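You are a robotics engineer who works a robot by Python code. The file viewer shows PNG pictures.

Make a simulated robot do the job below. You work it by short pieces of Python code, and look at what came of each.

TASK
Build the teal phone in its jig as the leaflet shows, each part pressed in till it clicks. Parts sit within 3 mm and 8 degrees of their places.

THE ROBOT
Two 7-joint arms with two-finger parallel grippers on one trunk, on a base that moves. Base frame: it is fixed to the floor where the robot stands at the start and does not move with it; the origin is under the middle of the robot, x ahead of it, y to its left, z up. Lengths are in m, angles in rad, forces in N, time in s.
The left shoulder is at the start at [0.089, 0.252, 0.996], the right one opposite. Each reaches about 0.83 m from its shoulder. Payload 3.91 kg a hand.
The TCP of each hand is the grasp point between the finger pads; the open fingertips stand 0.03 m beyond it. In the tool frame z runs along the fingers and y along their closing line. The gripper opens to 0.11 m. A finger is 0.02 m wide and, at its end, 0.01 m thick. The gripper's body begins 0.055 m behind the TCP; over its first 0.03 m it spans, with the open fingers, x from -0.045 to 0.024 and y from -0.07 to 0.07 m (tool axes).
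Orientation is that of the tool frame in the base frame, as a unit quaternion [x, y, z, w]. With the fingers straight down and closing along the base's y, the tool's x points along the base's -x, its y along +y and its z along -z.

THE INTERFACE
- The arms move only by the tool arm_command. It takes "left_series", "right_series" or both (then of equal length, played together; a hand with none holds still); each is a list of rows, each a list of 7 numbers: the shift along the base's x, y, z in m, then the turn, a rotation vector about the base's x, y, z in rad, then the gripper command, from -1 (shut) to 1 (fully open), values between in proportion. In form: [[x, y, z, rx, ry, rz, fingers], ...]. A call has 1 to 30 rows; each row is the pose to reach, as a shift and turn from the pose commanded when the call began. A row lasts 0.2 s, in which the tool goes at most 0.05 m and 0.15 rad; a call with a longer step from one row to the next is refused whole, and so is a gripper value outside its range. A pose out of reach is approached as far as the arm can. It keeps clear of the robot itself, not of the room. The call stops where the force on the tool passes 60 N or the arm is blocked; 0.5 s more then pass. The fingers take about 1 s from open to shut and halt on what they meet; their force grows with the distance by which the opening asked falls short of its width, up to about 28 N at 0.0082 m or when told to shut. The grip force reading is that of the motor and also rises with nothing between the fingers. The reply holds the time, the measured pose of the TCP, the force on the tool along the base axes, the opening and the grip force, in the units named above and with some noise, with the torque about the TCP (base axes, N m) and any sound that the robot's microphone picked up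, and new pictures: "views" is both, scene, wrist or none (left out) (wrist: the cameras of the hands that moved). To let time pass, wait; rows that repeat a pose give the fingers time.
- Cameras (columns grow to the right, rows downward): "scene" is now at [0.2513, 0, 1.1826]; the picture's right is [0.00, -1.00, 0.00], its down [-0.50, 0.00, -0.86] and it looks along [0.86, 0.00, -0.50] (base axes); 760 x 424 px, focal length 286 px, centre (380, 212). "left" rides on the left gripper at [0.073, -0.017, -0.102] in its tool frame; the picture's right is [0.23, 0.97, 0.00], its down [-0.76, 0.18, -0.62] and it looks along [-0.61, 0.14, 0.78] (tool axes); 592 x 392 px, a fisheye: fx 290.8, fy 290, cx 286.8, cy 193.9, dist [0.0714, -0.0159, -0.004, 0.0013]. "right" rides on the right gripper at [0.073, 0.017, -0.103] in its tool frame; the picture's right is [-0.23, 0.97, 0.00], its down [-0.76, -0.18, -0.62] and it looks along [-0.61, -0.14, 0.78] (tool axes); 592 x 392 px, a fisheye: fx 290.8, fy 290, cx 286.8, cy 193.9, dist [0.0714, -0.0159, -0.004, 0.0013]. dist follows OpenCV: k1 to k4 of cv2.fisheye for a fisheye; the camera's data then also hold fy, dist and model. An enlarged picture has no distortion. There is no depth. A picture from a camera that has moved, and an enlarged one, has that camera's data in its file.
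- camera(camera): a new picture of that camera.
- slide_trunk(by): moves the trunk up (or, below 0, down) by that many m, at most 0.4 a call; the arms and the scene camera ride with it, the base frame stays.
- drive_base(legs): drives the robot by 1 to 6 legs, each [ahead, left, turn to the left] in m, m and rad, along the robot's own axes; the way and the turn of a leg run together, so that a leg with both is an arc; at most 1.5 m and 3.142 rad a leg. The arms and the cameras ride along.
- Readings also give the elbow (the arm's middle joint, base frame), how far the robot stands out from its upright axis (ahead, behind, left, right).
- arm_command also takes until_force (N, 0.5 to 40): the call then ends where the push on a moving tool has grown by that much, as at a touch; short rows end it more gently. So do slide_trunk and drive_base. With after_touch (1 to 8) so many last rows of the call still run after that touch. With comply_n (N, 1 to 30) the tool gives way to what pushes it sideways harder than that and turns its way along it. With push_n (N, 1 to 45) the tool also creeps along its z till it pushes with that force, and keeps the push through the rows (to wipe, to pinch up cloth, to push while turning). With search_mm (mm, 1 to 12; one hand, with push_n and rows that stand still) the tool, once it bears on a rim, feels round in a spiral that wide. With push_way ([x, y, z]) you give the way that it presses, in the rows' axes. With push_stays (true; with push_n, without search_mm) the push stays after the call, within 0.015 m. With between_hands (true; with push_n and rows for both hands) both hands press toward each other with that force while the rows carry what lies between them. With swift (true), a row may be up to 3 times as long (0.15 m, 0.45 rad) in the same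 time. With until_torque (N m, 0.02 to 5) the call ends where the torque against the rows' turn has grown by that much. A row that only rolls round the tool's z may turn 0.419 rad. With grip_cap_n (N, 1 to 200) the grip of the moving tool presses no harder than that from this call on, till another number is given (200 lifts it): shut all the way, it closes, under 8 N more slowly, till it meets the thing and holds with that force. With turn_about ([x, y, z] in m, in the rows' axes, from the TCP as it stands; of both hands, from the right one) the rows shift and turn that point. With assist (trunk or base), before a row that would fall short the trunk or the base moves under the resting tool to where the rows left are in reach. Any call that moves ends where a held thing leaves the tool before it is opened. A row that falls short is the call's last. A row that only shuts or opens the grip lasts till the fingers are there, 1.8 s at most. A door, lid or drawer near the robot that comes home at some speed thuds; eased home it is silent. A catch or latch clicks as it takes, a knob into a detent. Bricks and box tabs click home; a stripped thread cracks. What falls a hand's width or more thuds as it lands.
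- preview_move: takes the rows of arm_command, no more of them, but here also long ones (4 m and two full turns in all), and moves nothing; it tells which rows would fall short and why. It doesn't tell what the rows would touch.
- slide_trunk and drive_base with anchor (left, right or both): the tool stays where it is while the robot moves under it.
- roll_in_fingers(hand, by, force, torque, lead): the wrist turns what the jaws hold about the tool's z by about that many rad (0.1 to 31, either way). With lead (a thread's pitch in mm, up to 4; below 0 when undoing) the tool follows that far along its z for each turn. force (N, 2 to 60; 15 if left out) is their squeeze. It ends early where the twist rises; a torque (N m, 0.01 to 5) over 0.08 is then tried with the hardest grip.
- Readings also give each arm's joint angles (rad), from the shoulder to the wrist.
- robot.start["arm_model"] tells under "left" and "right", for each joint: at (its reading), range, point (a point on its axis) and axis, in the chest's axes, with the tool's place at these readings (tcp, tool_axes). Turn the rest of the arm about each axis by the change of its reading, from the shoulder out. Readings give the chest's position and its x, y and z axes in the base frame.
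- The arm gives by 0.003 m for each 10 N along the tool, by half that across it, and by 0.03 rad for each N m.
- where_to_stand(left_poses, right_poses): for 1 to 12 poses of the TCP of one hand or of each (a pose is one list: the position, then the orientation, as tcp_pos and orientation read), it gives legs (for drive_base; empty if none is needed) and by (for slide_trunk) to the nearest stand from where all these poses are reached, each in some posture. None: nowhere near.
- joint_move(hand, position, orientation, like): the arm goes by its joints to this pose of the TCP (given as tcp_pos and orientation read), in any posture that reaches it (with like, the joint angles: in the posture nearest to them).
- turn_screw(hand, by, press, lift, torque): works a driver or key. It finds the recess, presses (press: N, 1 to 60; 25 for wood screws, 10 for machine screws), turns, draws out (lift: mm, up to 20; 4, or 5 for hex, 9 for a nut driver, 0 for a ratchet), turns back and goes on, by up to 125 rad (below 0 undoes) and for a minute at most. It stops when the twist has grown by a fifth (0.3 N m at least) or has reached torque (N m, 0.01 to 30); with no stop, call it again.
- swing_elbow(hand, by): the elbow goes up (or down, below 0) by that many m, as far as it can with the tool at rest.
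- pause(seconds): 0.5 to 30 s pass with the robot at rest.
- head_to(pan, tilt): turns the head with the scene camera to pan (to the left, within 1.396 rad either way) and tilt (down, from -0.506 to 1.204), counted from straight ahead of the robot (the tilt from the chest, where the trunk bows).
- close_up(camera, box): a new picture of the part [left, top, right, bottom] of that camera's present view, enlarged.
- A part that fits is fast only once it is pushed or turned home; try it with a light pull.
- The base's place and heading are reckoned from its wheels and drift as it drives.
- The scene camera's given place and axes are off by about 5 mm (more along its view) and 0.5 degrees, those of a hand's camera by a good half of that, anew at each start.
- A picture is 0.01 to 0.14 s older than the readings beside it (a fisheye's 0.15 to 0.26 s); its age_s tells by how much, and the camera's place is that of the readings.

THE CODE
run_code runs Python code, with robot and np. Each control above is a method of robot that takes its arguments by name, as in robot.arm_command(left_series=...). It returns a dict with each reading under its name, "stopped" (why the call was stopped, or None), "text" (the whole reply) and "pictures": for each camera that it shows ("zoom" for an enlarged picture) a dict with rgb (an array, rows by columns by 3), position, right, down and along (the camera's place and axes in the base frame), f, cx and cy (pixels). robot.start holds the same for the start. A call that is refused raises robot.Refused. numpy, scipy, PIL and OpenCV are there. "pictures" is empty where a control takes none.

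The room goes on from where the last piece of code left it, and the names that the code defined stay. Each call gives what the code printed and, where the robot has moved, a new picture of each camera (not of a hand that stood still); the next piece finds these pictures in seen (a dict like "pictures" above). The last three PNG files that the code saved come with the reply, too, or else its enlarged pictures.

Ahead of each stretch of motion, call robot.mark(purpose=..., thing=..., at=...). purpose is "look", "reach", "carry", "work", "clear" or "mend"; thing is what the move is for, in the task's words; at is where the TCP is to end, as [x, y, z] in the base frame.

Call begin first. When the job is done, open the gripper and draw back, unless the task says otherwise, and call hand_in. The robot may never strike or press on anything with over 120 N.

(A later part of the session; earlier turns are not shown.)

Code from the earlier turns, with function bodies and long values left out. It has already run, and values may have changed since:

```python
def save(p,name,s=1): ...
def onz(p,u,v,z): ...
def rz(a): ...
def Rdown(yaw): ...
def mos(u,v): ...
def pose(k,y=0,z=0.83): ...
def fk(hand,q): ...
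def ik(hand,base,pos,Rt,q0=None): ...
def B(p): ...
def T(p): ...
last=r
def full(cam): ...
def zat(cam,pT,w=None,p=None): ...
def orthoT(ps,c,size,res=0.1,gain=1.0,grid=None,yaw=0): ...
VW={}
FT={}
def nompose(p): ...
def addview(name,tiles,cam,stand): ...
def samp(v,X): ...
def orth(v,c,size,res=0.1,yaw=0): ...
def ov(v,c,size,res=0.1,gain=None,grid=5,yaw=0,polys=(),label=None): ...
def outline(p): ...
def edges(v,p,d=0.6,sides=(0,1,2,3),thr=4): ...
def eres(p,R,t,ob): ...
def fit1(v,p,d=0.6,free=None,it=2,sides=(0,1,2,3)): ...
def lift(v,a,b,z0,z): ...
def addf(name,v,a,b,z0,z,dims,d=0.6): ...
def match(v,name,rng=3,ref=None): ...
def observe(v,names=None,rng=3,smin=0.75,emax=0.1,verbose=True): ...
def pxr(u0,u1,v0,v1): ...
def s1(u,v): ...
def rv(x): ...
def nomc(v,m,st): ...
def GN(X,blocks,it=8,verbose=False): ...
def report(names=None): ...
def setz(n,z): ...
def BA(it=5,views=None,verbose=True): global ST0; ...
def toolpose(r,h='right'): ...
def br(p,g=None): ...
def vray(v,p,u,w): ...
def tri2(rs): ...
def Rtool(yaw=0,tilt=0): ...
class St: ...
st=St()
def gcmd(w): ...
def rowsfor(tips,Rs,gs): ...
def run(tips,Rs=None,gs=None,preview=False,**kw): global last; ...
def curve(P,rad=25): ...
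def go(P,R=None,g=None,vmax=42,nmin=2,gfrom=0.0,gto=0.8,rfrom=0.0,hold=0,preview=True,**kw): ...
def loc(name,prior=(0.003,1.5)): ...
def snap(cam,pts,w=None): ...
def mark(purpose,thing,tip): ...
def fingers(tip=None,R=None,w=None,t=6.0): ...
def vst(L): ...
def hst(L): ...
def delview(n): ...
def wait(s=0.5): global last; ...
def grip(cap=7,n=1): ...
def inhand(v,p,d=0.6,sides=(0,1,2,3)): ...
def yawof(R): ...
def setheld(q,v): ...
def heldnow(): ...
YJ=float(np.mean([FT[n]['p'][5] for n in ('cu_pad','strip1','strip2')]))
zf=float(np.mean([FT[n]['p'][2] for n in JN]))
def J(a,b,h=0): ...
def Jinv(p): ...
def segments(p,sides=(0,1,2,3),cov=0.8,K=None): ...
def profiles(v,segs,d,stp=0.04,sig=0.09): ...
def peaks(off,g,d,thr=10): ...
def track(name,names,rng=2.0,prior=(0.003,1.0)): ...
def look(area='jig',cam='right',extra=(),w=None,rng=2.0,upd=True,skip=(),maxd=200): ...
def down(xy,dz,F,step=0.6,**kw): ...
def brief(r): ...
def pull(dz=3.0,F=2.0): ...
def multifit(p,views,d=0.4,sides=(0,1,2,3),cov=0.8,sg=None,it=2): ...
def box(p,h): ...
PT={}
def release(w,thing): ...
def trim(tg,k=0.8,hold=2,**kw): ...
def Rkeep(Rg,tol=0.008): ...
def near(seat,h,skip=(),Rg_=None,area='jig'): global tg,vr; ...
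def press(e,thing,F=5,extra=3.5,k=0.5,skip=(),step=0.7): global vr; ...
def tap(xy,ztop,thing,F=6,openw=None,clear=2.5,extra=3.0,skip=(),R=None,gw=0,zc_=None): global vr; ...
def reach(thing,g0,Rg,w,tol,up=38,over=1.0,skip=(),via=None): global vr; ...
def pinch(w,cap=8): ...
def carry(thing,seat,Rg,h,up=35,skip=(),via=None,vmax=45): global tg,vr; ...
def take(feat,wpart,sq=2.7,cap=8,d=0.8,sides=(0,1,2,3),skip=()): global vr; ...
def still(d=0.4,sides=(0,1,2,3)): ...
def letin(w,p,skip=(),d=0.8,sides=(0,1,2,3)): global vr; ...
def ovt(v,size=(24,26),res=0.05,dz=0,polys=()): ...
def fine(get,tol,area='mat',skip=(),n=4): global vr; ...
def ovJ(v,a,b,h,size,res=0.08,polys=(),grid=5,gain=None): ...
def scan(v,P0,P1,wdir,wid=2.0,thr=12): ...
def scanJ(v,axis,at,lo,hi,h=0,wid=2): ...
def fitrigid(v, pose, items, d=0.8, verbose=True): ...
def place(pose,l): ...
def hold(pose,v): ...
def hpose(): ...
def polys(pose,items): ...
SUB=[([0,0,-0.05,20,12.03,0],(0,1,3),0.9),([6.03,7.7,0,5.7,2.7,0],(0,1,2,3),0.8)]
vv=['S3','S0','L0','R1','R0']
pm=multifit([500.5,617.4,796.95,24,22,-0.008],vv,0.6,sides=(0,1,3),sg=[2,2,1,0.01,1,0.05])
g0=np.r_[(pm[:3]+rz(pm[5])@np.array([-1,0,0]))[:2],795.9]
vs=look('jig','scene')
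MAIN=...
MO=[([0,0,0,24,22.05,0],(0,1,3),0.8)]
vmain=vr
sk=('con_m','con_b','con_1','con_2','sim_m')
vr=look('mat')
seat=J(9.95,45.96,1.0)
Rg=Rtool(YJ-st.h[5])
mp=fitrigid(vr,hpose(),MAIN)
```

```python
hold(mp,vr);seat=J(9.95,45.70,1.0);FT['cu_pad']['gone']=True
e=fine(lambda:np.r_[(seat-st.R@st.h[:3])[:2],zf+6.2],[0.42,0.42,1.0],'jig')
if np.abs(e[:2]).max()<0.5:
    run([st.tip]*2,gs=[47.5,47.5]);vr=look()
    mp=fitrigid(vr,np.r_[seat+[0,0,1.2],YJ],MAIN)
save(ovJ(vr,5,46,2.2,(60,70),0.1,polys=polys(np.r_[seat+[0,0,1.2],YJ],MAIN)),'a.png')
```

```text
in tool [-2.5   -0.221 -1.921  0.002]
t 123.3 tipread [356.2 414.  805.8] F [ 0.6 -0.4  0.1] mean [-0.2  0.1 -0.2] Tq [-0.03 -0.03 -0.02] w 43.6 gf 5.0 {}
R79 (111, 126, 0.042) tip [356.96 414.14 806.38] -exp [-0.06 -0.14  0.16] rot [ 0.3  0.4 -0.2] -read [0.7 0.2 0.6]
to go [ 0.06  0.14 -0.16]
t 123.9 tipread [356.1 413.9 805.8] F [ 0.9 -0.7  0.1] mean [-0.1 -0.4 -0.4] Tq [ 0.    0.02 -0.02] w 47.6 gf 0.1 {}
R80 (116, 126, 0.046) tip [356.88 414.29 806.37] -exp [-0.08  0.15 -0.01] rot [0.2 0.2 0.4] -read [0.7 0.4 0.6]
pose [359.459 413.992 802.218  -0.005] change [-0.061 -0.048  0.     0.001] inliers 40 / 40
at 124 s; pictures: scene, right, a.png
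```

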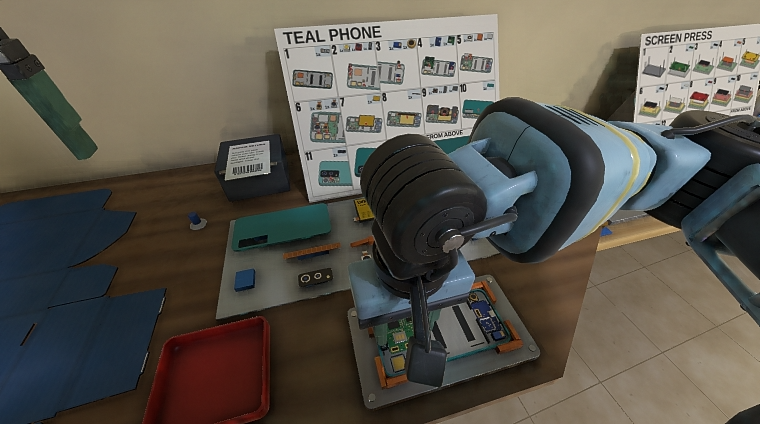

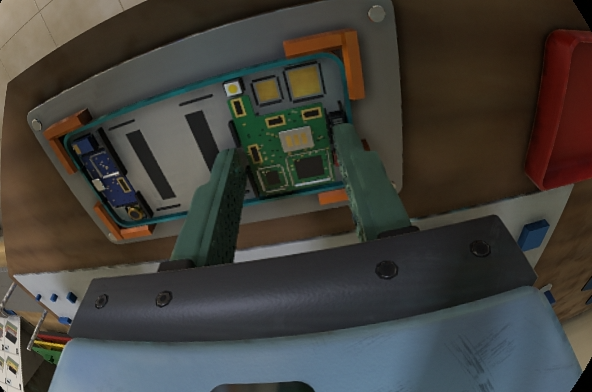

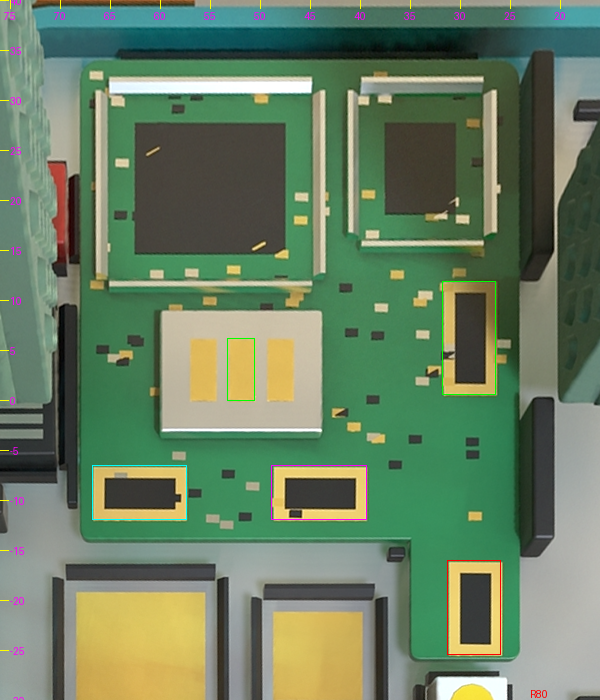

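```python
def tap(xy,ztop,thing,F=8,clear=3.7,extra=4.0,skip=(),gw=2.0,zc_=None,step=1.0,dolook=True):
    global vr
    mark('work',thing,np.r_[xy[:2],ztop])
    zc2=zc_ or ztop+clear;p0=st.tip.copy();up=np.r_[p0[:2],max(zc2,p0[2])];d=np.linalg.norm(np.array(xy[:2])-p0[:2])
    n=int(max(2,np.ceil(np.sqrt(d/2.5)),np.ceil(abs(st.g-gw)/22)+1));u=np.arange(1,n+1)/n;u=3*u*u-2*u**3
    pre=[up] if up[2]>p0[2]+1.0 else []
    tips=pre+[up+(np.r_[xy[:2],zc2]-up)*x for x in u]
    run(tips+tips[-1:],gs=[st.g]*len(pre)+[gw]*(n+1),grip_cap_n=200)
    r=down(None,zc2-ztop+extra,F,step=step)
    if dolook: vr=look(skip=skip);print('tipJ',Jinv(st.tip).round(2))
    return r
r=tap(J(7,46),zf+3.1,'green board',clear=3.7,F=9,extra=4.5)
mp=fitrigid(vr,np.r_[seat,YJ],MAIN[:4])
save(ovJ(vr,5,46,1.0,(60,70),0.2,polys=polys(np.r_[seat,YJ],MAIN)),'a.png')
```

```text
t 125.5 tipread [356.2 414.1 805.8] F [-0.2 -0.4  1. ] mean  Tq [ 0.   -0.01 -0.02] w 0.0 gf 17.2 {}
t 127.8 tipread [356.6 414.2 802.3] F [ 0.2 -0.   1.3] mean  Tq [-0.01 -0.02 -0.01] w 0.0 gf 17.2 {'stopped': 'stopped in row 9 (right hand): the force on the tool changed by as much as was asked', 'heard': 'snap'}
R81 (123, 126, 0.043) tip [357.24 414.21 803.3 ] -exp [ 0.3  -0.31 -0.02] rot [-0.5  0.8 -0.4] -read [ 0.7 -0.   1. ]
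tipJ [ 7.67 45.86  3.28]
pose [359.388 413.929 801.018  -0.009] change [-0.132 -0.111  0.    -0.003] inliers 32 / 32
at 128 s; pictures: scene, right, a.png
```

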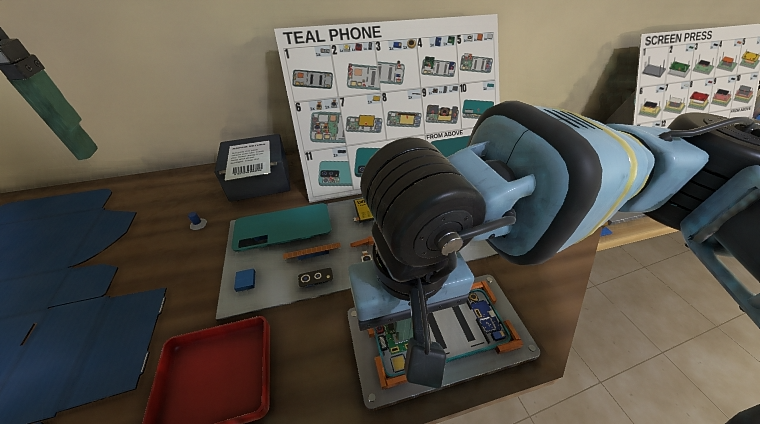

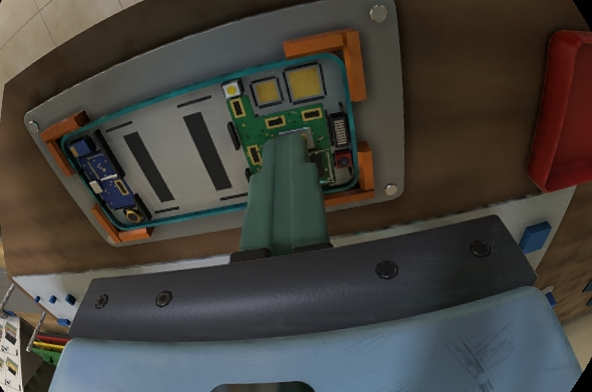

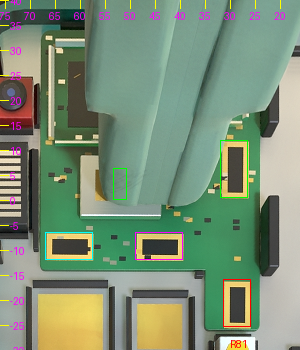

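```python
MP=np.r_[J(9.83,45.62,1.0),YJ]
for n,it in zip(('con_m','con_b','con_1','con_2','sim_m'),MAIN): FT[n+'_in']=dict(p=place(MP,it[0]),ref='S3',jig=True);print(n,Jinv(FT[n+'_in']['p']).round(2))
mp0=np.array([500.34,617.22,797.124,-0.0055])
def toseat(p): q=np.array(p,float);q[:3]=(q[:3]-mp0[:3])@rz(mp0[3]);q[5]=0;return place(MP,q)
c1=toseat(fit1(vmain,[511.7,626.5,797.05,6.5,7.5,-0.006],0.5)[0]);c2=toseat(fit1(vmain,[513.6,605.5,797.05,4.5,3.5,-0.006],0.5)[0])
print(Jinv(c1),c1[3:],Jinv(c2),c2[3:])
for v in ('S76','R78','R81'): scanJ(v,'a',-62,-21,0,h=0.95,wid=5);scanJ(v,'b',-11,-71,-52,h=0.95,wid=4)
s=FT['spk_d']['p'];print(s)
vv=['S3','S0','L0','R1','R65']
PT['spk']=multifit([s[0],s[1],s[2]-0.1,7,6.5,-0.007],vv,0.5)
PT['shield']=multifit([483.9,332.6,798.4,9.5,10.3,-0.007],vv,0.8)
for n,h in (('cam1',7.5),('cam2',5.5)):
    s=FT[n+'_d']['p'];print(s);PT[n]=multifit([s[0],s[1],800.6,h,h,-0.007],vv,0.6)
save(vst([hst([ov(v,PT[n][:3]+[3,0,0],(28,34),0.07,polys=box(PT[n],PT[n][2]-796.15)) for n in ('spk','shield','cam2','cam1')]) for v in ('R65','S3')]),'a.png')
```

```text
con_m [ 6.08 28.93  0.91]
con_b [-20.88  28.44   0.9 ]
con_1 [-9.37 61.94  0.87]
con_2 [-9.38 43.95  0.88]
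sim_m [ 2.13 51.9   2.53]
[21.0654 54.9188  0.926 ] [ 6.6063  7.5261 -0.0059] [23.0848 33.9403  0.926 ] [ 4.5994  3.5633 -0.0059]
S76 a at -62 [(-20.85, -234), (-20.16, -263), (-19.89, 715), (-19.62, -412), (-18.93, 1110), (-18.42, -648), (-17.94, -227), (-13.41, 234), (-12.48, -241), (-10.65, 209), (-9.75, -238), (-9.42, 370), (-7.5, -197), (-5.1, 225), (-3.54, 1352), (-3.18, -173), (-2.61, -895), (-2.1, -1011), (-1.77, 196)]
S76 b at -11 [(-70.49, -140), (-70.13, 993), (-69.62, -739), (-68.66, -511), (-68.36, 253), (-65.48, 188), (-64.34, 178), (-64.01, -191), (-63.65, 154), (-62.93, -208), (-54.8, 837), (-54.29, -1278), (-53.93, 235)]
R78 a at -62 [(-20.13, -189), (-19.86, 221), (-18.93, 983), (-18.42, -592), (-17.94, -183), (-10.62, 179), (-9.75, -205), (-9.39, 281), (-7.47, -186), (-5.07, 184), (-3.45, 1520), (-2.52, -950), (-2.01, -815)]
R78 b at -11 [(-70.73, 904), (-70.25, -430), (-68.96, -542), (-65.6, 155), (-64.46, 125), (-64.16, -133), (-63.77, 109), (-63.08, -180), (-55.52, -215)]
R81 a at -62 [(-20.16, -178), (-19.89, 226), (-18.9, 998), (-18.39, -612), (-17.94, -163), (-12.48, -196), (-10.62, 176), (-9.78, -202), (-9.39, 267), (-7.47, -187), (-5.07, 211), (-3.45, 1457), (-2.49, -932), (-1.98, -809)]
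R81 b at -11 [(-70.79, 909), (-70.28, -399), (-68.96, -658), (-68.54, 161), (-65.6, 157), (-64.49, 132), (-64.19, -111), (-63.08, -168), (-62.42, -113), (-55.61, -212)]
[483.6257 244.6727 799.669    4.9798]
[483.555 244.658 799.557   7.011   6.445  -0.008] 46 0.022
[483.581 332.838 798.45    9.464  10.145  -0.002] 37 0.035
[479.589  432.6503 802.056    1.5163]
[479.605 432.676 800.213   7.357   7.421  -0.007] 45 0.027
[479.3018 382.6656 802.1208   1.1191]
[479.598 382.685 799.932   5.308   5.5    -0.011] 45 0.03
at 128 s; pictures: a.png
```

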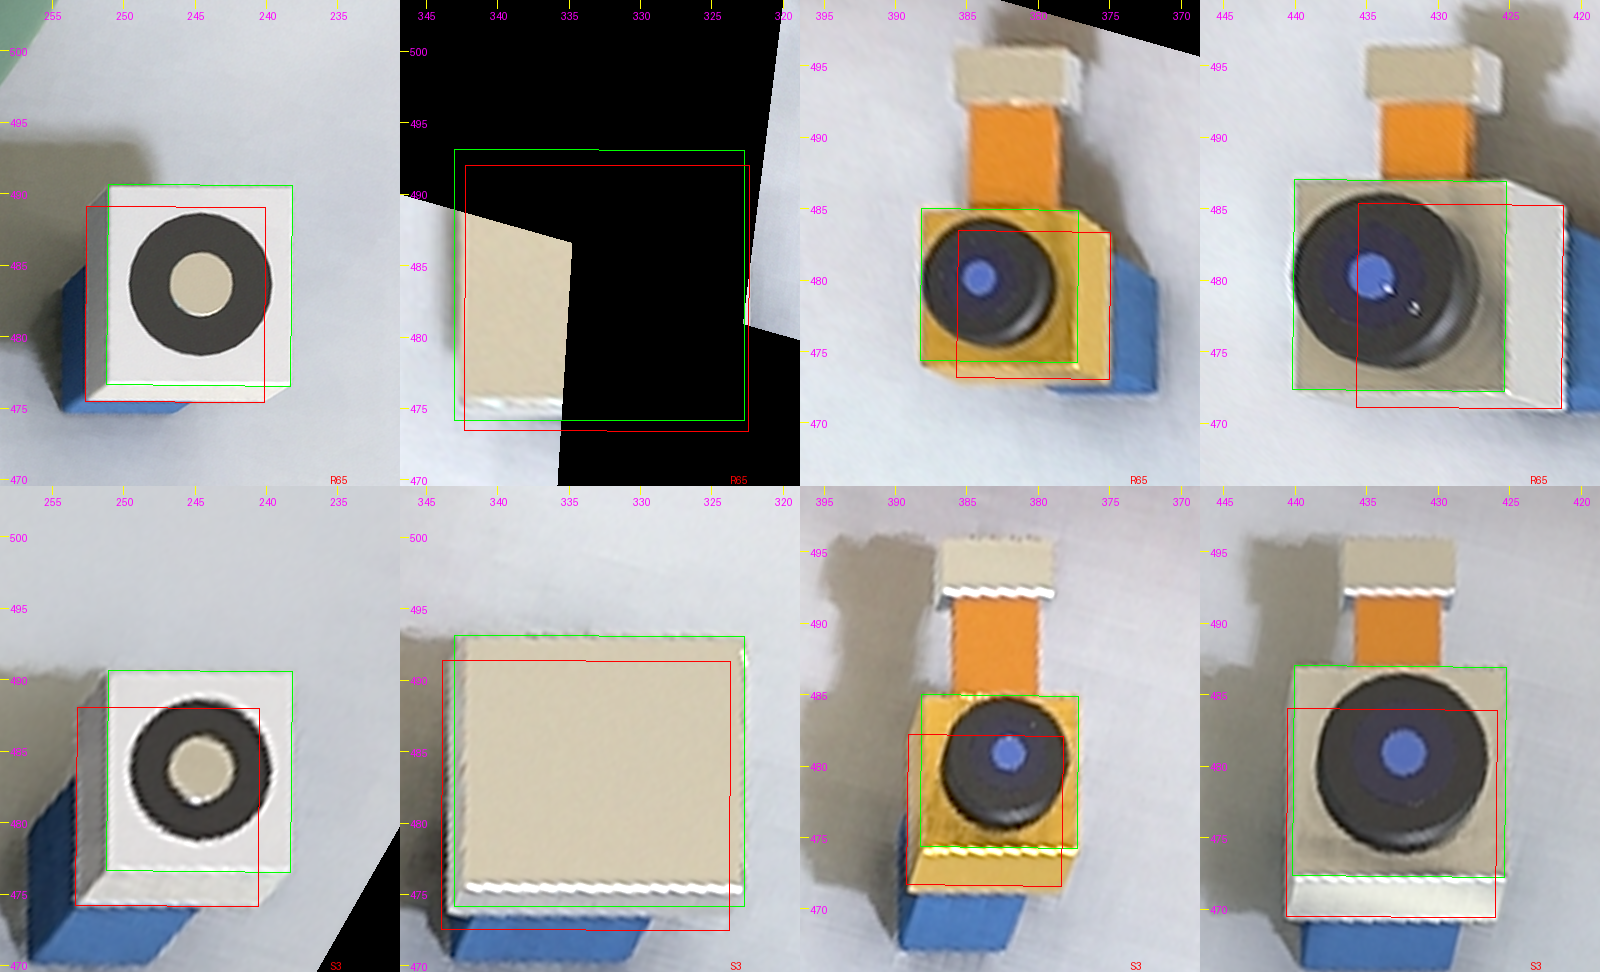

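```python
s=FT['spk_d']['p'];Rg=Rtool(-0.007);g0=np.r_[s[:2],798.35]
reach('speaker',g0,Rg,21,[2,0.9,0.65],over=0.0)
vs=look('jig','scene');fitrigid(vs,MP,MAIN);A=ovJ(vs,5,46,1.0,(60,70),0.15,polys=polys(MP,MAIN)+[outline(np.r_[J(21,55,0.9),9,10,YJ]),outline(np.r_[J(23,34,0.9),7,6,YJ])]);save(A,'a.png')
take('spk_d',13,d=1.1)
seat=J(-10.9,-62.03,4.4);Rg=Rtool(YJ)
e=carry('speaker',seat,Rg,5.0);still()
e=fine(lambda:np.r_[(seat-st.R@st.h[:3])[:2],zf+6.3],[0.42,0.42,1.0],'jig')
if np.abs(e[:2]).max()<0.5: dq=letin(16.5,np.r_[seat+[0,0,1.1],4.98])
save(hst([A,ovJ(vr,-11,-62,5.4,(30,30),0.07,polys=[outline(np.r_[seat+[0,0,1.0],7,6.5,YJ])])]),'a.png')
```

```text
t 131.1 tipread [483.9 245.4 796.5] F [0.  0.4 0.2] mean [-0.   0.1 -0.2] Tq [ 0.    0.02 -0.03] w 21.2 gf 0.2 {}
R82 (77, 304, 0.045) tip [483.55 245.25 797.65] -exp [-0.08  0.58 -0.7 ] rot [ 1.3 -6.1 -4.1] -read [-0.3 -0.2  1.1]
t 131.8 tipread [482.8 244.5 799.4] F [-0.1  0.1 -0.7] mean [ 0.  -0.1 -0.1] Tq [ 0.02 -0.04 -0.01] w 21.2 gf 0.0 {}
R83 (77, 304, 0.045) tip [483.22 244.4  798.76] -exp [-0.4  -0.27  0.41] rot [0.2 0.  0.5] -read [ 0.5 -0.1 -0.6]
to go [ 0.4   0.27 -0.41]
S84 (165, 166, 0.034)
pose [359.383 413.918 801.018  -0.009] change [-0.017 -0.043  0.    -0.003] inliers 40 / 40
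t 132.8 tipread [482.8 244.5 799.4] F [ 0.4  0.3 -0.3] mean [ 0.1  0.2 -0.1] Tq [ 0.01  0.02 -0.01] w 12.2 gf 8.4 {}
R85 (65, 292, 0.046) tip [483.24 244.38 798.79] -exp [ 0.02 -0.02  0.03] rot [-0.3 -0.3 -0.3] -read [ 0.5 -0.1 -0.6]
held feature [483.553 244.45  799.669   4.993] 12 0.008 in tool [-0.32  0.07 -0.88]
moved by [-0.073 -0.223  0.     0.013]
t 135.9 tipread [336.3 307.1 810.4] F [-0.4 -0.5  0.2] mean [ 0.  -0.3 -0.2] Tq [ 0.01 -0.03 -0.01] w 12.2 gf 8.0 {}
R86 (128, 166, 0.052) tip [336.22 306.26 811.02] -exp [-1.49 -0.1   2.48] rot [-6.3  0.7  3. ] -read [-0.1 -0.8  0.6]
to go [ 1.49  0.1  -7.48]
held feature [336.565 306.337 811.901   4.979] 12 0.028 in tool [-0.34  0.07 -0.88]
t 136.8 tipread [338.3 305.8 806.1] F [-1.1 -0.7  4.6] mean [-0.9  0.3  2.7] Tq [ 0.06  0.07 -0.02] w 12.2 gf 8.0 {}
R87 (132, 166, 0.048) tip [338.16 306.36 805.58] -exp [ 0.44 -0.   -0.74] rot [ 1.9 -0.3 -1.8] -read [-0.2  0.5 -0.5]
t 137.5 tipread [338.4 305.9 806.1] F [0.3 0.3 1.8] mean [-0.3 -0.   2.7] Tq [ 0.04 -0.01 -0.05] w 12.2 gf 8.1 {}
R88 (131, 166, 0.049) tip [338.18 306.37 805.55] -exp [ 0.24  0.01 -0.4 ] rot [ 0.8  0.3 -0.8] -read [-0.3  0.5 -0.6]
t 138.2 tipread [338.4 305.7 806.1] F [-0.5 -0.7  0.5] mean [-0.1  0.1  0.3] Tq [-0.02 -0.01 -0.02] w 12.2 gf 7.8 {}
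R89 (131, 166, 0.05) tip [338.12 306.37 805.65] -exp [ 0.13 -0.   -0.2 ] rot [-1.1  0.3 -0.2] -read [-0.3  0.7 -0.4]
to go [-0.41 -0.01  0.67]
t 139.0 tipread [338.4 305.8 806.2] F [-0.1 -0.2  0.2] mean [-0.1 -0.1  0. ] Tq [ 0.02  0.03 -0.01] w 16.5 gf 0.0 {}
R90 (130, 166, 0.049) tip [338.13 306.09 805.6 ] -exp [ 0.01 -0.27 -0.05] rot [ 0.3 -0.   0.1] -read [-0.3  0.3 -0.6]
lies off by [-0.005  0.137  0.     0.034] 12 0.004
at 139 s; pictures: scene, right, a.png
```

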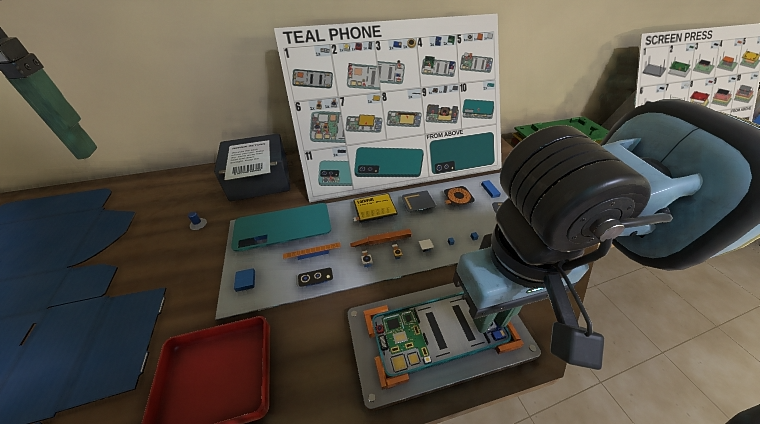

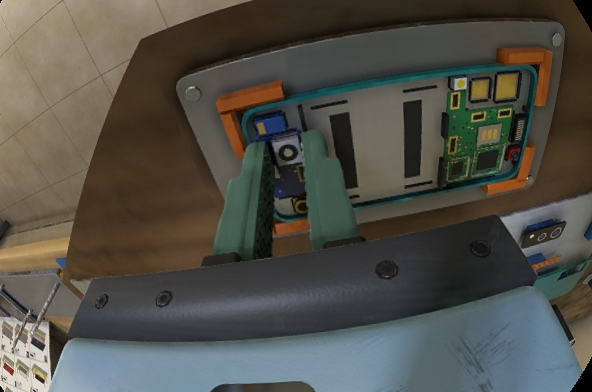

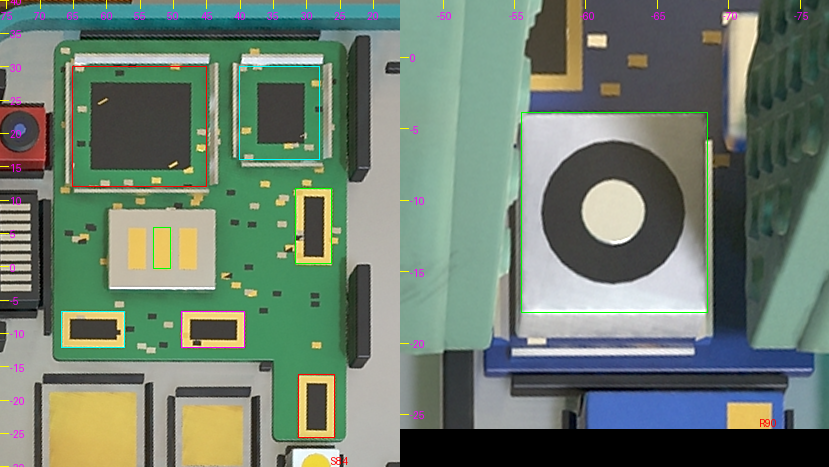

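```python
r=tap(J(-10.5,-63.0),zf+4.8,'speaker',clear=3.7,F=7,gw=4.0)
save(ovJ(vr,-11,-62,4.4,(30,30),0.15),'a.png')
```

```text
t 140.1 tipread [337.9 305.4 808. ] F [-0.1  0.2  0.4] mean  Tq [0.   0.   0.02] w 5.0 gf 0.0 {}
t 142.2 tipread [338.5 305.2 804.8] F [ 0.2 -0.8  0.7] mean  Tq [ 0.01  0.   -0.01] w 5.0 gf 0.0 {'stopped': 'stopped in row 8 (right hand): the force on the tool changed by as much as was asked', 'heard': 'snap'}
R91 (124, 166, 0.045) tip [338.1  305.17 805.58] -exp [-0.95 -0.13  0.26] rot [ 0.4  0.3 -0.6] -read [-0.4 -0.1  0.8]
tipJ [-10.83 -63.3    5.56]
at 142 s; pictures: scene, right, a.png
```

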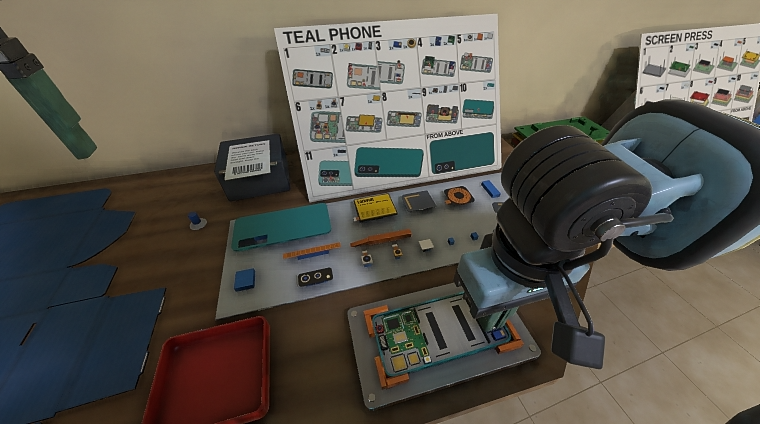

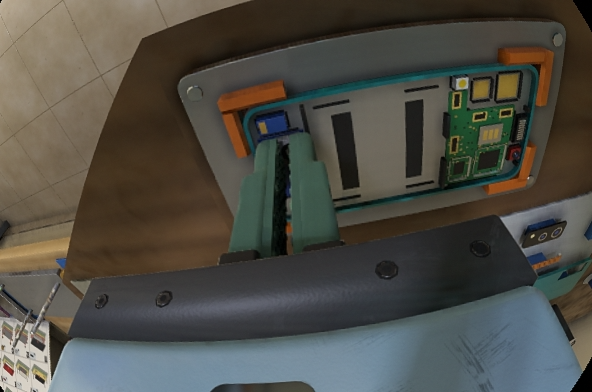

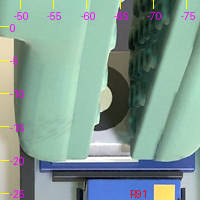

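```python
FT['spk_in']=dict(p=np.r_[seat,4.98],ref='S3',jig=True)
cu=PT['cu'];Rg=Rtool(cu[5]-np.pi/2);g0=np.r_[cu[:2],788.35]
reach('copper shield',g0,Rg,20,[1.3,1.3,0.5],over=1.6)
vs=look('jig','scene',skip=('spk_in',));q=fit1(vs,FT['spk_in']['p'],0.6)[0];print('speaker at',Jinv(q));FT['spk_in']['p']=q
CU=[([0,0,0,7,6,0],(0,1,3),0.8),([0,0,-2.3,7,6,0],(2,),0.8)]
cp=fitrigid(vr,np.r_[cu[:2],789.5,cu[5]-np.pi/2],CU)
save(ovt(vr,(36,30),0.06,1.1,polys=polys(cp,CU)),'a.png')
```

```text
t 145.9 tipread [539.6  80.3 788.1] F [-0.  -0.2  0.4] mean [-0.   0.1  0. ] Tq [-0.03  0.01  0.01] w 20.0 gf 0.0 {}
R92 (40, 84, 0.037) tip [541.16  80.43 789.76] -exp [ 3.11 -0.1  -0.19] rot [-1.9 -2.9  0.1] -read [1.6 0.1 1.7]
t 146.8 tipread [536.5  81.7 787.2] F [-0.6  0.8  0.1] mean [ 0.3 -0.3 -0.6] Tq [-0.06 -0.02 -0.01] w 20.0 gf 0.0 {}
R93 (41, 84, 0.04) tip [536.54  81.54 787.62] -exp [-1.5   1.01 -0.73] rot [1.4 0.5 1.7] -read [ 0.  -0.2  0.4]
t 147.5 tipread [535.8  81.2 787.1] F [-1.5  0.2 -0.7] mean [ 0.2 -0.3  0.1] Tq [0.05 0.03 0.05] w 20.0 gf 0.1 {}
R94 (41, 84, 0.039) tip [536.27  80.55 787.7 ] -exp [-1.02 -0.48 -0.29] rot [-2.4 -0.7 -1. ] -read [ 0.5 -0.6  0.6]
t 148.3 tipread [535.9  79.4 787.6] F [-0.3 -1.  -0.2] mean [-0.2  0.  -0.2] Tq [0.03 0.   0.04] w 20.0 gf 0.1 {}
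R95 (40, 84, 0.029) tip [537.52  81.15 788.61] -exp [0.66 0.61 0.69] rot [1.1 0.7 0.5] -read [1.6 1.7 1. ]
to go [ 0.52 -0.63 -0.26]
S96 (166, 166, 0.033)
speaker at [-10.799  -61.8101   4.4   ]
pose [538.229  80.71  789.5    -1.018] change [ 0.188  0.181  0.    -0.001] inliers 8 / 8
at 148 s; pictures: scene, right, a.png
```

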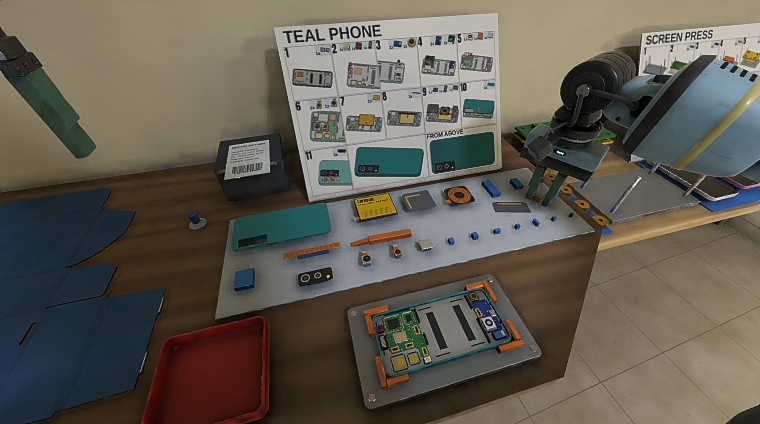

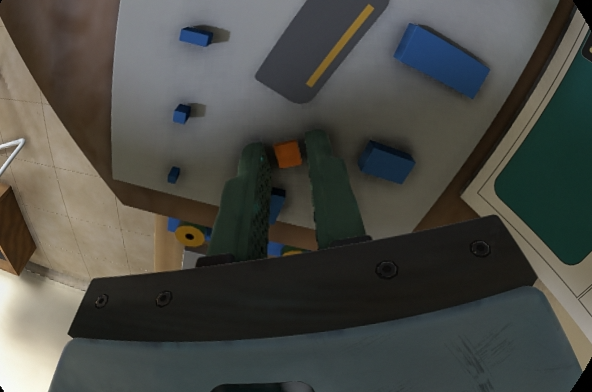

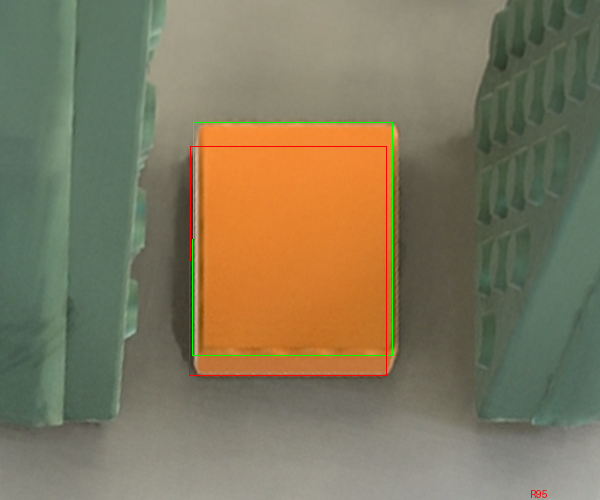

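```python
pinch(9.6,7)
vr=look('mat',skip=('cu_t',));FT['cu_t']['gone']=True
hold(cp,vr);st.h[1]=0.08;st.h[5]=0
cp=fitrigid(vr,hpose(),CU,0.4);A=ovt(vr,(26,26),0.07,1.1,polys=polys(hpose(),CU));save(A,'a.png')
assert 11<last['right_grip_width']*1000<12.5
seat=J(23.05,33.95,3.25);Rg=Rtool(YJ)
e=carry('copper shield',seat,Rg,6.0)
cp=fitrigid(vr,hpose(),CU,0.4);Bm=ovt(vr,(26,26),0.07,1.1,polys=polys(hpose(),CU));save(hst([A,Bm]),'a.png')
```

```text
t 149.3 tipread [535.9  79.4 787.5] F [-0.1 -0.6 -0.5] mean [ 0.  -0.2 -0.1] Tq [-0.03 -0.01  0.02] w 11.4 gf 10.9 {}
R97 (34, 76, 0.034) tip [536.92  80.72 788.14] -exp [-0.6  -0.43 -0.46] rot [-0.3  0.7  0.3] -read [1.  1.3 0.6]
in tool [-0.707  1.11  -1.357 -0.002]
pose [537.534  79.974 789.5    -1.002] change [ 0.18  -0.193  0.     0.014] inliers 6 / 7
t 153.2 tipread [371.8 403.1 806.3] F [-0.2  0.  -0.5] mean [-0.1  0.  -0.3] Tq [-0.04 -0.02  0.01] w 11.3 gf 11.0 {}
R98 (173, 178, 0.047) tip [371.59 402.27 807.25] -exp [-0.25  0.13 -0.66] rot [ 4.3  1.2 -4.9] -read [-0.2 -0.8  1. ]
to go [ 0.25 -0.12 -5.34]
pose [372.518 402.493 808.61    0.02 ] change [0.218 0.16  0.    0.031] inliers 6 / 7
at 153 s; pictures: scene, right, a.png
```

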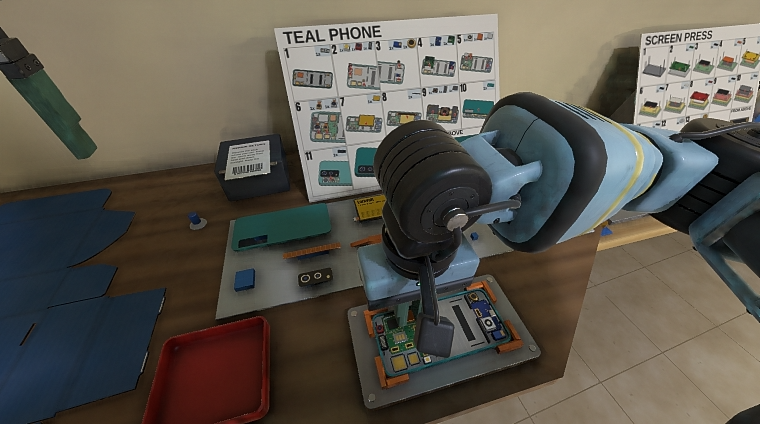

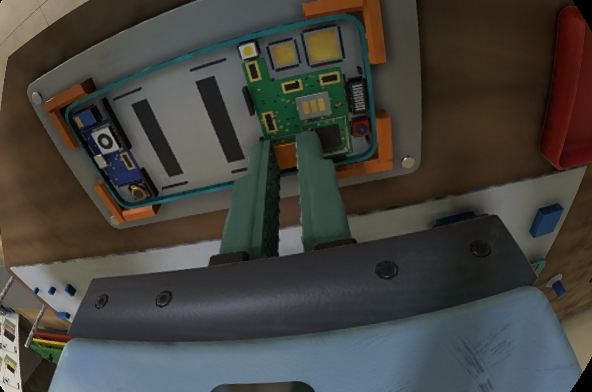

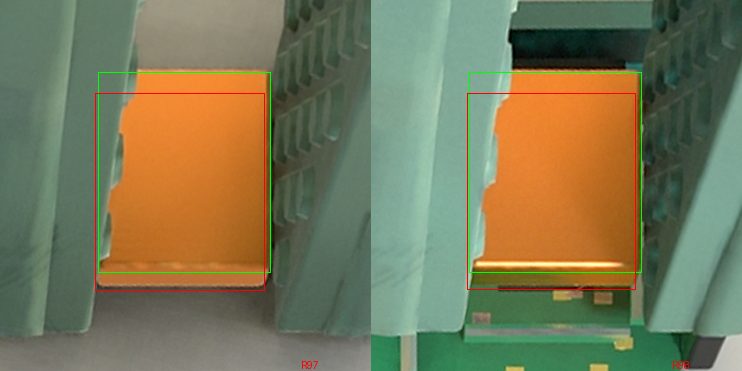

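```python
run([st.tip]*2,gs=[15.5,15.5]);vr=look()
P=np.r_[seat+[0,0,1.1],YJ];cp=fitrigid(vr,P,CU,0.6)
A=ovJ(vr,23,34,4.3,(26,26),0.07,polys=polys(P,CU));save(A,'a.png')
if np.abs(cp-P)[:2].max()<0.5 and abs(cp[3]-P[3])<0.04:
    r=tap(J(23,36.5),zf+3.8,'copper shield',clear=3.6,F=7,gw=0)
```

```text
t 154.0 tipread [371.8 403.  806.3] F [-0.1  0.3  0.1] mean [-0.   0.1  0.2] Tq [-0.01  0.01  0.01] w 15.2 gf 0.1 {}
R99 (171, 178, 0.047) tip [371.61 402.29 807.35] -exp [0.02 0.03 0.09] rot [ 0.3 -0.2 -0.3] -read [-0.2 -0.7  1. ]
pose [372.714 401.953 804.368  -0.01 ] change [ 0.164 -0.26   0.    -0.004] inliers 8 / 8
t 154.7 tipread [371.  406.1 806.3] F [-0.7 -0.6  0.4] mean  Tq [ 0.02 -0.01  0.03] w 0.0 gf 20.0 {}
t 157.0 tipread [372.1 403.3 804.1] F [ 0.1 -0.9  0.6] mean  Tq [0.   0.   0.01] w 0.0 gf 20.2 {'stopped': 'stopped in row 8 (right hand): the force on the tool changed by as much as was asked', 'heard': 'snap'}
R100 (171, 178, 0.048) tip [372.41 404.21 804.49] -exp [-1.1   2.18 -0.72] rot [-0.3  1.  -0.4] -read [0.3 0.9 0.4]
tipJ [22.9  35.94  4.48]
at 157 s; pictures: scene, right, a.png
```

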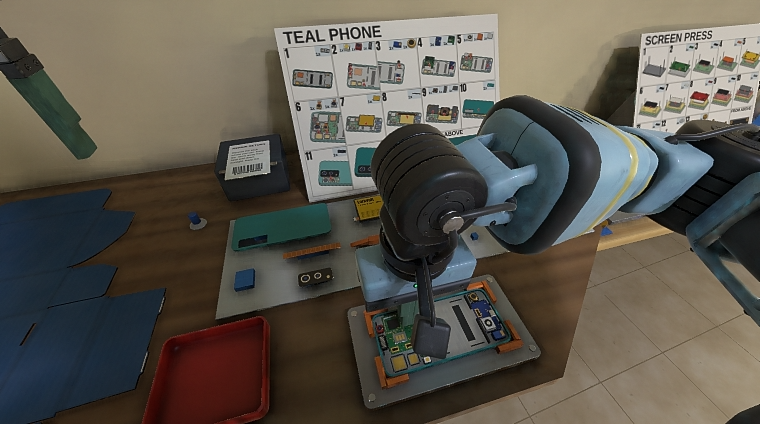

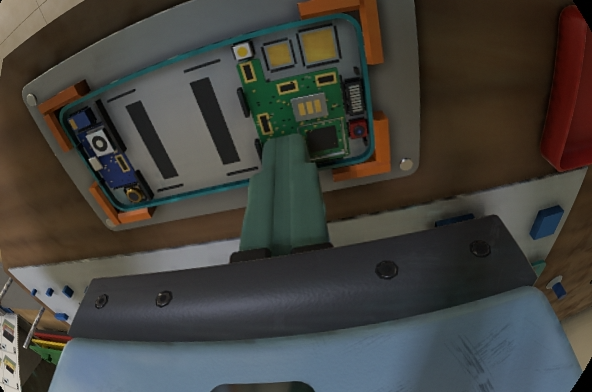

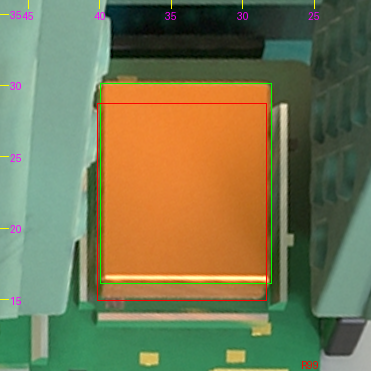

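```python
SH=[([0,0,0,9,10,0],(0,1,3),0.8),([0,0,-2.3,9,10,0],(2,),0.8)]
Rg=Rtool(-0.005);g0=np.array([484.05,332.7,797.2])
reach('grey shield',g0,Rg,28,[2,1.0,0.6],over=0.0)
vs=look('jig','scene');A0=ovJ(vs,22,42,3.25,(50,30),0.1,polys=[outline(np.r_[J(23.05,33.95,3.25),7,6,YJ])])
cp=fitrigid(vr,[484.05,332.7,798.45,-0.005],SH);A=ovt(vr,(34,30),0.08,1.2,polys=polys(cp,SH));save(A,'a.png')
pinch(17.7,7)
vr=look('mat');hold(cp,vr);st.h[1]=0.08;st.h[5]=0
assert 19<last['right_grip_width']*1000<20.5
seat=J(21.05,54.93,3.25);Rg=Rtool(YJ)
e=carry('grey shield',seat,Rg,5.8)
cp=fitrigid(vr,hpose(),SH,0.4);Bm=ovt(vr,(34,30),0.08,1.2,polys=polys(hpose(),SH));save(hst([A0,A,Bm]),'a.png')
```

```text
t 159.8 tipread [484.5 333.9 795.2] F [ 0.5  0.8 -0.8] mean [-0.5 -0.2  0.2] Tq [0.   0.02 0.01] w 28.3 gf 0.1 {}
R101 (63, 378, 0.029) tip [484.56 333.31 796.04] -exp [ 0.51  0.61 -1.16] rot [-4.8 -1.6  9.3] -read [ 0.  -0.6  0.8]
t 160.5 tipread [484.  332.4 798.6] F [-0.1  0.2  0.9] mean [-0.1  0.3 -0.1] Tq [-0.02 -0.04 -0.01] w 28.3 gf 0.1 {}
R102 (65, 378, 0.032) tip [483.35 332.64 798.18] -exp [-0.7  -0.06  0.98] rot [ 0.5 -0.   0.1] -read [-0.7  0.2 -0.4]
t 161.2 tipread [484.7 332.4 797.2] F [0.3 0.6 0.3] mean [ 0.1 -0.1  0.1] Tq [0.01 0.   0.05] w 28.3 gf 0.0 {}
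R103 (67, 378, 0.029) tip [484.41 332.17 798.12] -exp [ 0.71 -0.5   0.43] rot [ 0.1 -2.6 -0.6] -read [-0.3 -0.2  0.9]
t 161.9 tipread [484.7 332.4 797.2] F [-0.1 -0.6 -1.1] mean [-0.2  0.2  0.2] Tq [ 0.02  0.01 -0.03] w 28.3 gf 0.0 {}
R104 (66, 378, 0.025) tip [484.33 332.31 798.17] -exp [ 0.04 -0.04  0.36] rot [-0.  -1.   0.2] -read [-0.4 -0.1  1. ]
t 162.6 tipread [484.3 333.6 796.1] F [0.1 0.4 1. ] mean [0.  0.  0.1] Tq [0.02 0.01 0.  ] w 28.3 gf 0.1 {}
R105 (65, 378, 0.027) tip [483.62 333.6  797.07] -exp [-0.62  1.16 -0.79] rot [-0.3  2.1  0.1] -read [-0.6 -0.   1. ]
to go [ 0.43 -0.9   0.13]
S106 (177, 178, 0.03)
pose [484.162 332.864 798.45   -0.004] change [0.112 0.164 0.    0.001] inliers 7 / 8
t 164.0 tipread [484.3 333.6 796.1] F [-0.3  0.1  0. ] mean [-0.2 -0.4  0. ] Tq [-0.    0.01 -0.02] w 19.2 gf 7.5 {}
R107 (65, 378, 0.027) tip [483.6  333.59 797.09] -exp [-0.02 -0.01  0.01] rot [ 0.2 -0.1  0.2] -read [-0.7 -0.   1. ]
in tool [-0.559 -0.737 -1.36  -0.008]
t 166.9 tipread [370.  423.6 807.4] F [0.1 0.3 0. ] mean [ 0.   0.2 -0.4] Tq [-0.01  0.03  0.01] w 19.2 gf 8.2 {}
R108 (169, 178, 0.054) tip [370.   422.08 807.74] -exp [-0.11 -1.05  0.03] rot [-1.7  5.2 -3.6] -read [ 0.  -1.5  0.3]
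to go [ 0.1   1.05 -5.83]
pose [370.514 421.757 809.098  -0.017] change [-0.057 -0.399  0.    -0.007] inliers 7 / 8
at 167 s; pictures: scene, right, a.png
```

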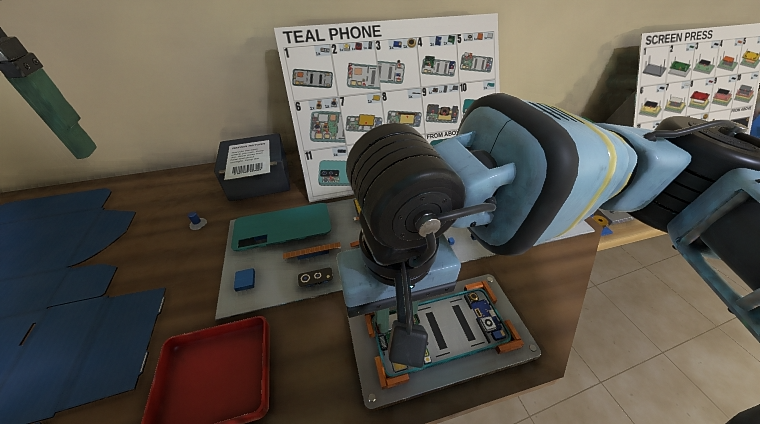

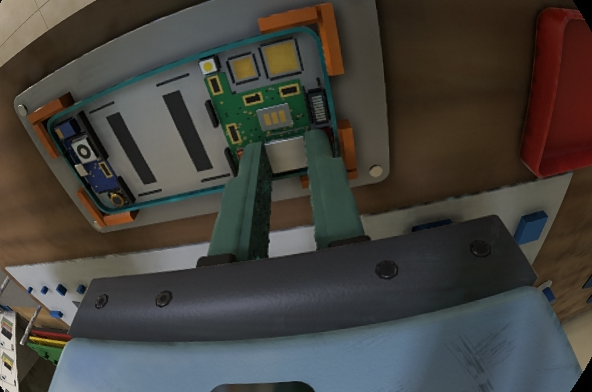

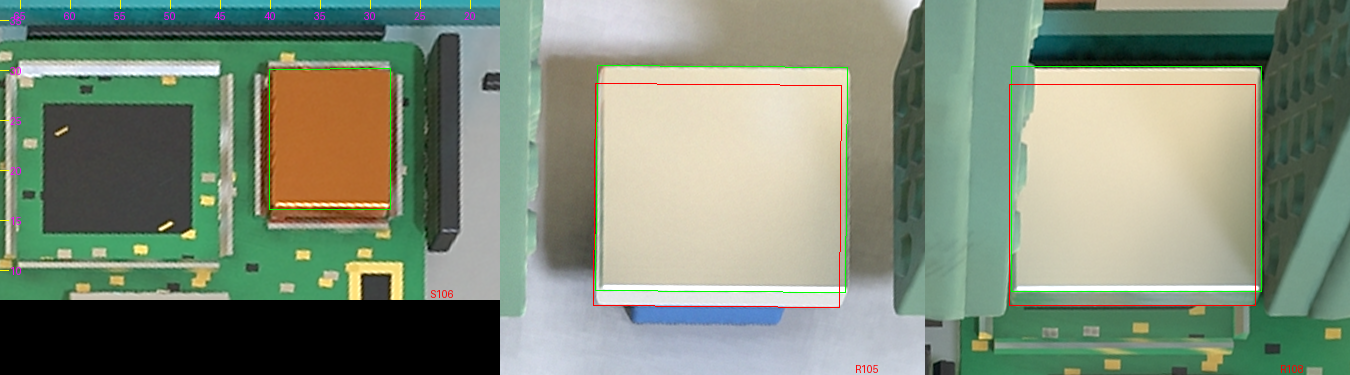

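```python
e=fine(lambda:np.r_[(seat-st.R@st.h[:3])[:2],zf+6.5],[0.42,0.42,1.3],'jig')
assert np.abs(e[:2]).max()<0.5
run([st.tip]*2,gs=[23.5,23.5]);vr=look()
P=np.r_[seat+[0,0,1.1],YJ];cp=fitrigid(vr,P,SH,0.6)
A=ovJ(vr,21,55,4.3,(32,28),0.08,polys=polys(P,SH));save(A,'a.png')
if np.abs(cp-P)[:2].max()<0.55 and abs(cp[3]-P[3])<0.04:
    r=tap(J(21,55),zf+3.8,'grey shield',clear=3.6,F=7,gw=0)
```

```text
t 167.6 tipread [369.1 422.8 804.9] F [ 0.4 -0.4  0.1] mean [ 0.1 -0.1 -0.2] Tq [-0.01  0.04 -0.02] w 19.2 gf 7.8 {}
R109 (168, 178, 0.051) tip [370.31 423.01 805.76] -exp [ 0.2  -0.12 -0.76] rot [-0.4  0.5  0.2] -read [1.2 0.2 0.9]
to go [-0.2   0.12  0.76]
t 168.4 tipread [369.1 422.9 804.9] F [0.1 0.7 0.4] mean [-0.  -0.5  0.2] Tq [-0.02  0.    0.02] w 23.7 gf 0.2 {}
R110 (166, 178, 0.05) tip [370.31 423.03 805.77] -exp [-0.    0.02  0.01] rot [ 0.1 -0.1 -0.1] -read [1.2 0.2 0.9]
pose [371.153 422.765 804.368  -0.009] change [ 0.479 -0.44   0.    -0.003] inliers 8 / 8
t 169.7 tipread [372.1 423.1 805.9] F [ 0.7 -0.3  0.1] mean  Tq [-0.01  0.03  0.03] w 0.1 gf 20.1 {}
t 171.8 tipread [369.9 422.9 804. ] F [ 0.1 -0.1  0.5] mean  Tq [ 0.02  0.02 -0.01] w 0.1 gf 19.3 {'stopped': 'stopped in row 8 (right hand): the force on the tool changed by as much as was asked', 'heard': 'snap'}
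R111 (166, 178, 0.05) tip [371.28 422.67 804.49] -exp [ 3.04 -0.31 -1.03] rot [ 2.9 -4.3  0.3] -read [ 1.4 -0.3  0.5]
tipJ [21.66 54.4   4.47]
at 172 s; pictures: scene, right, a.png
```

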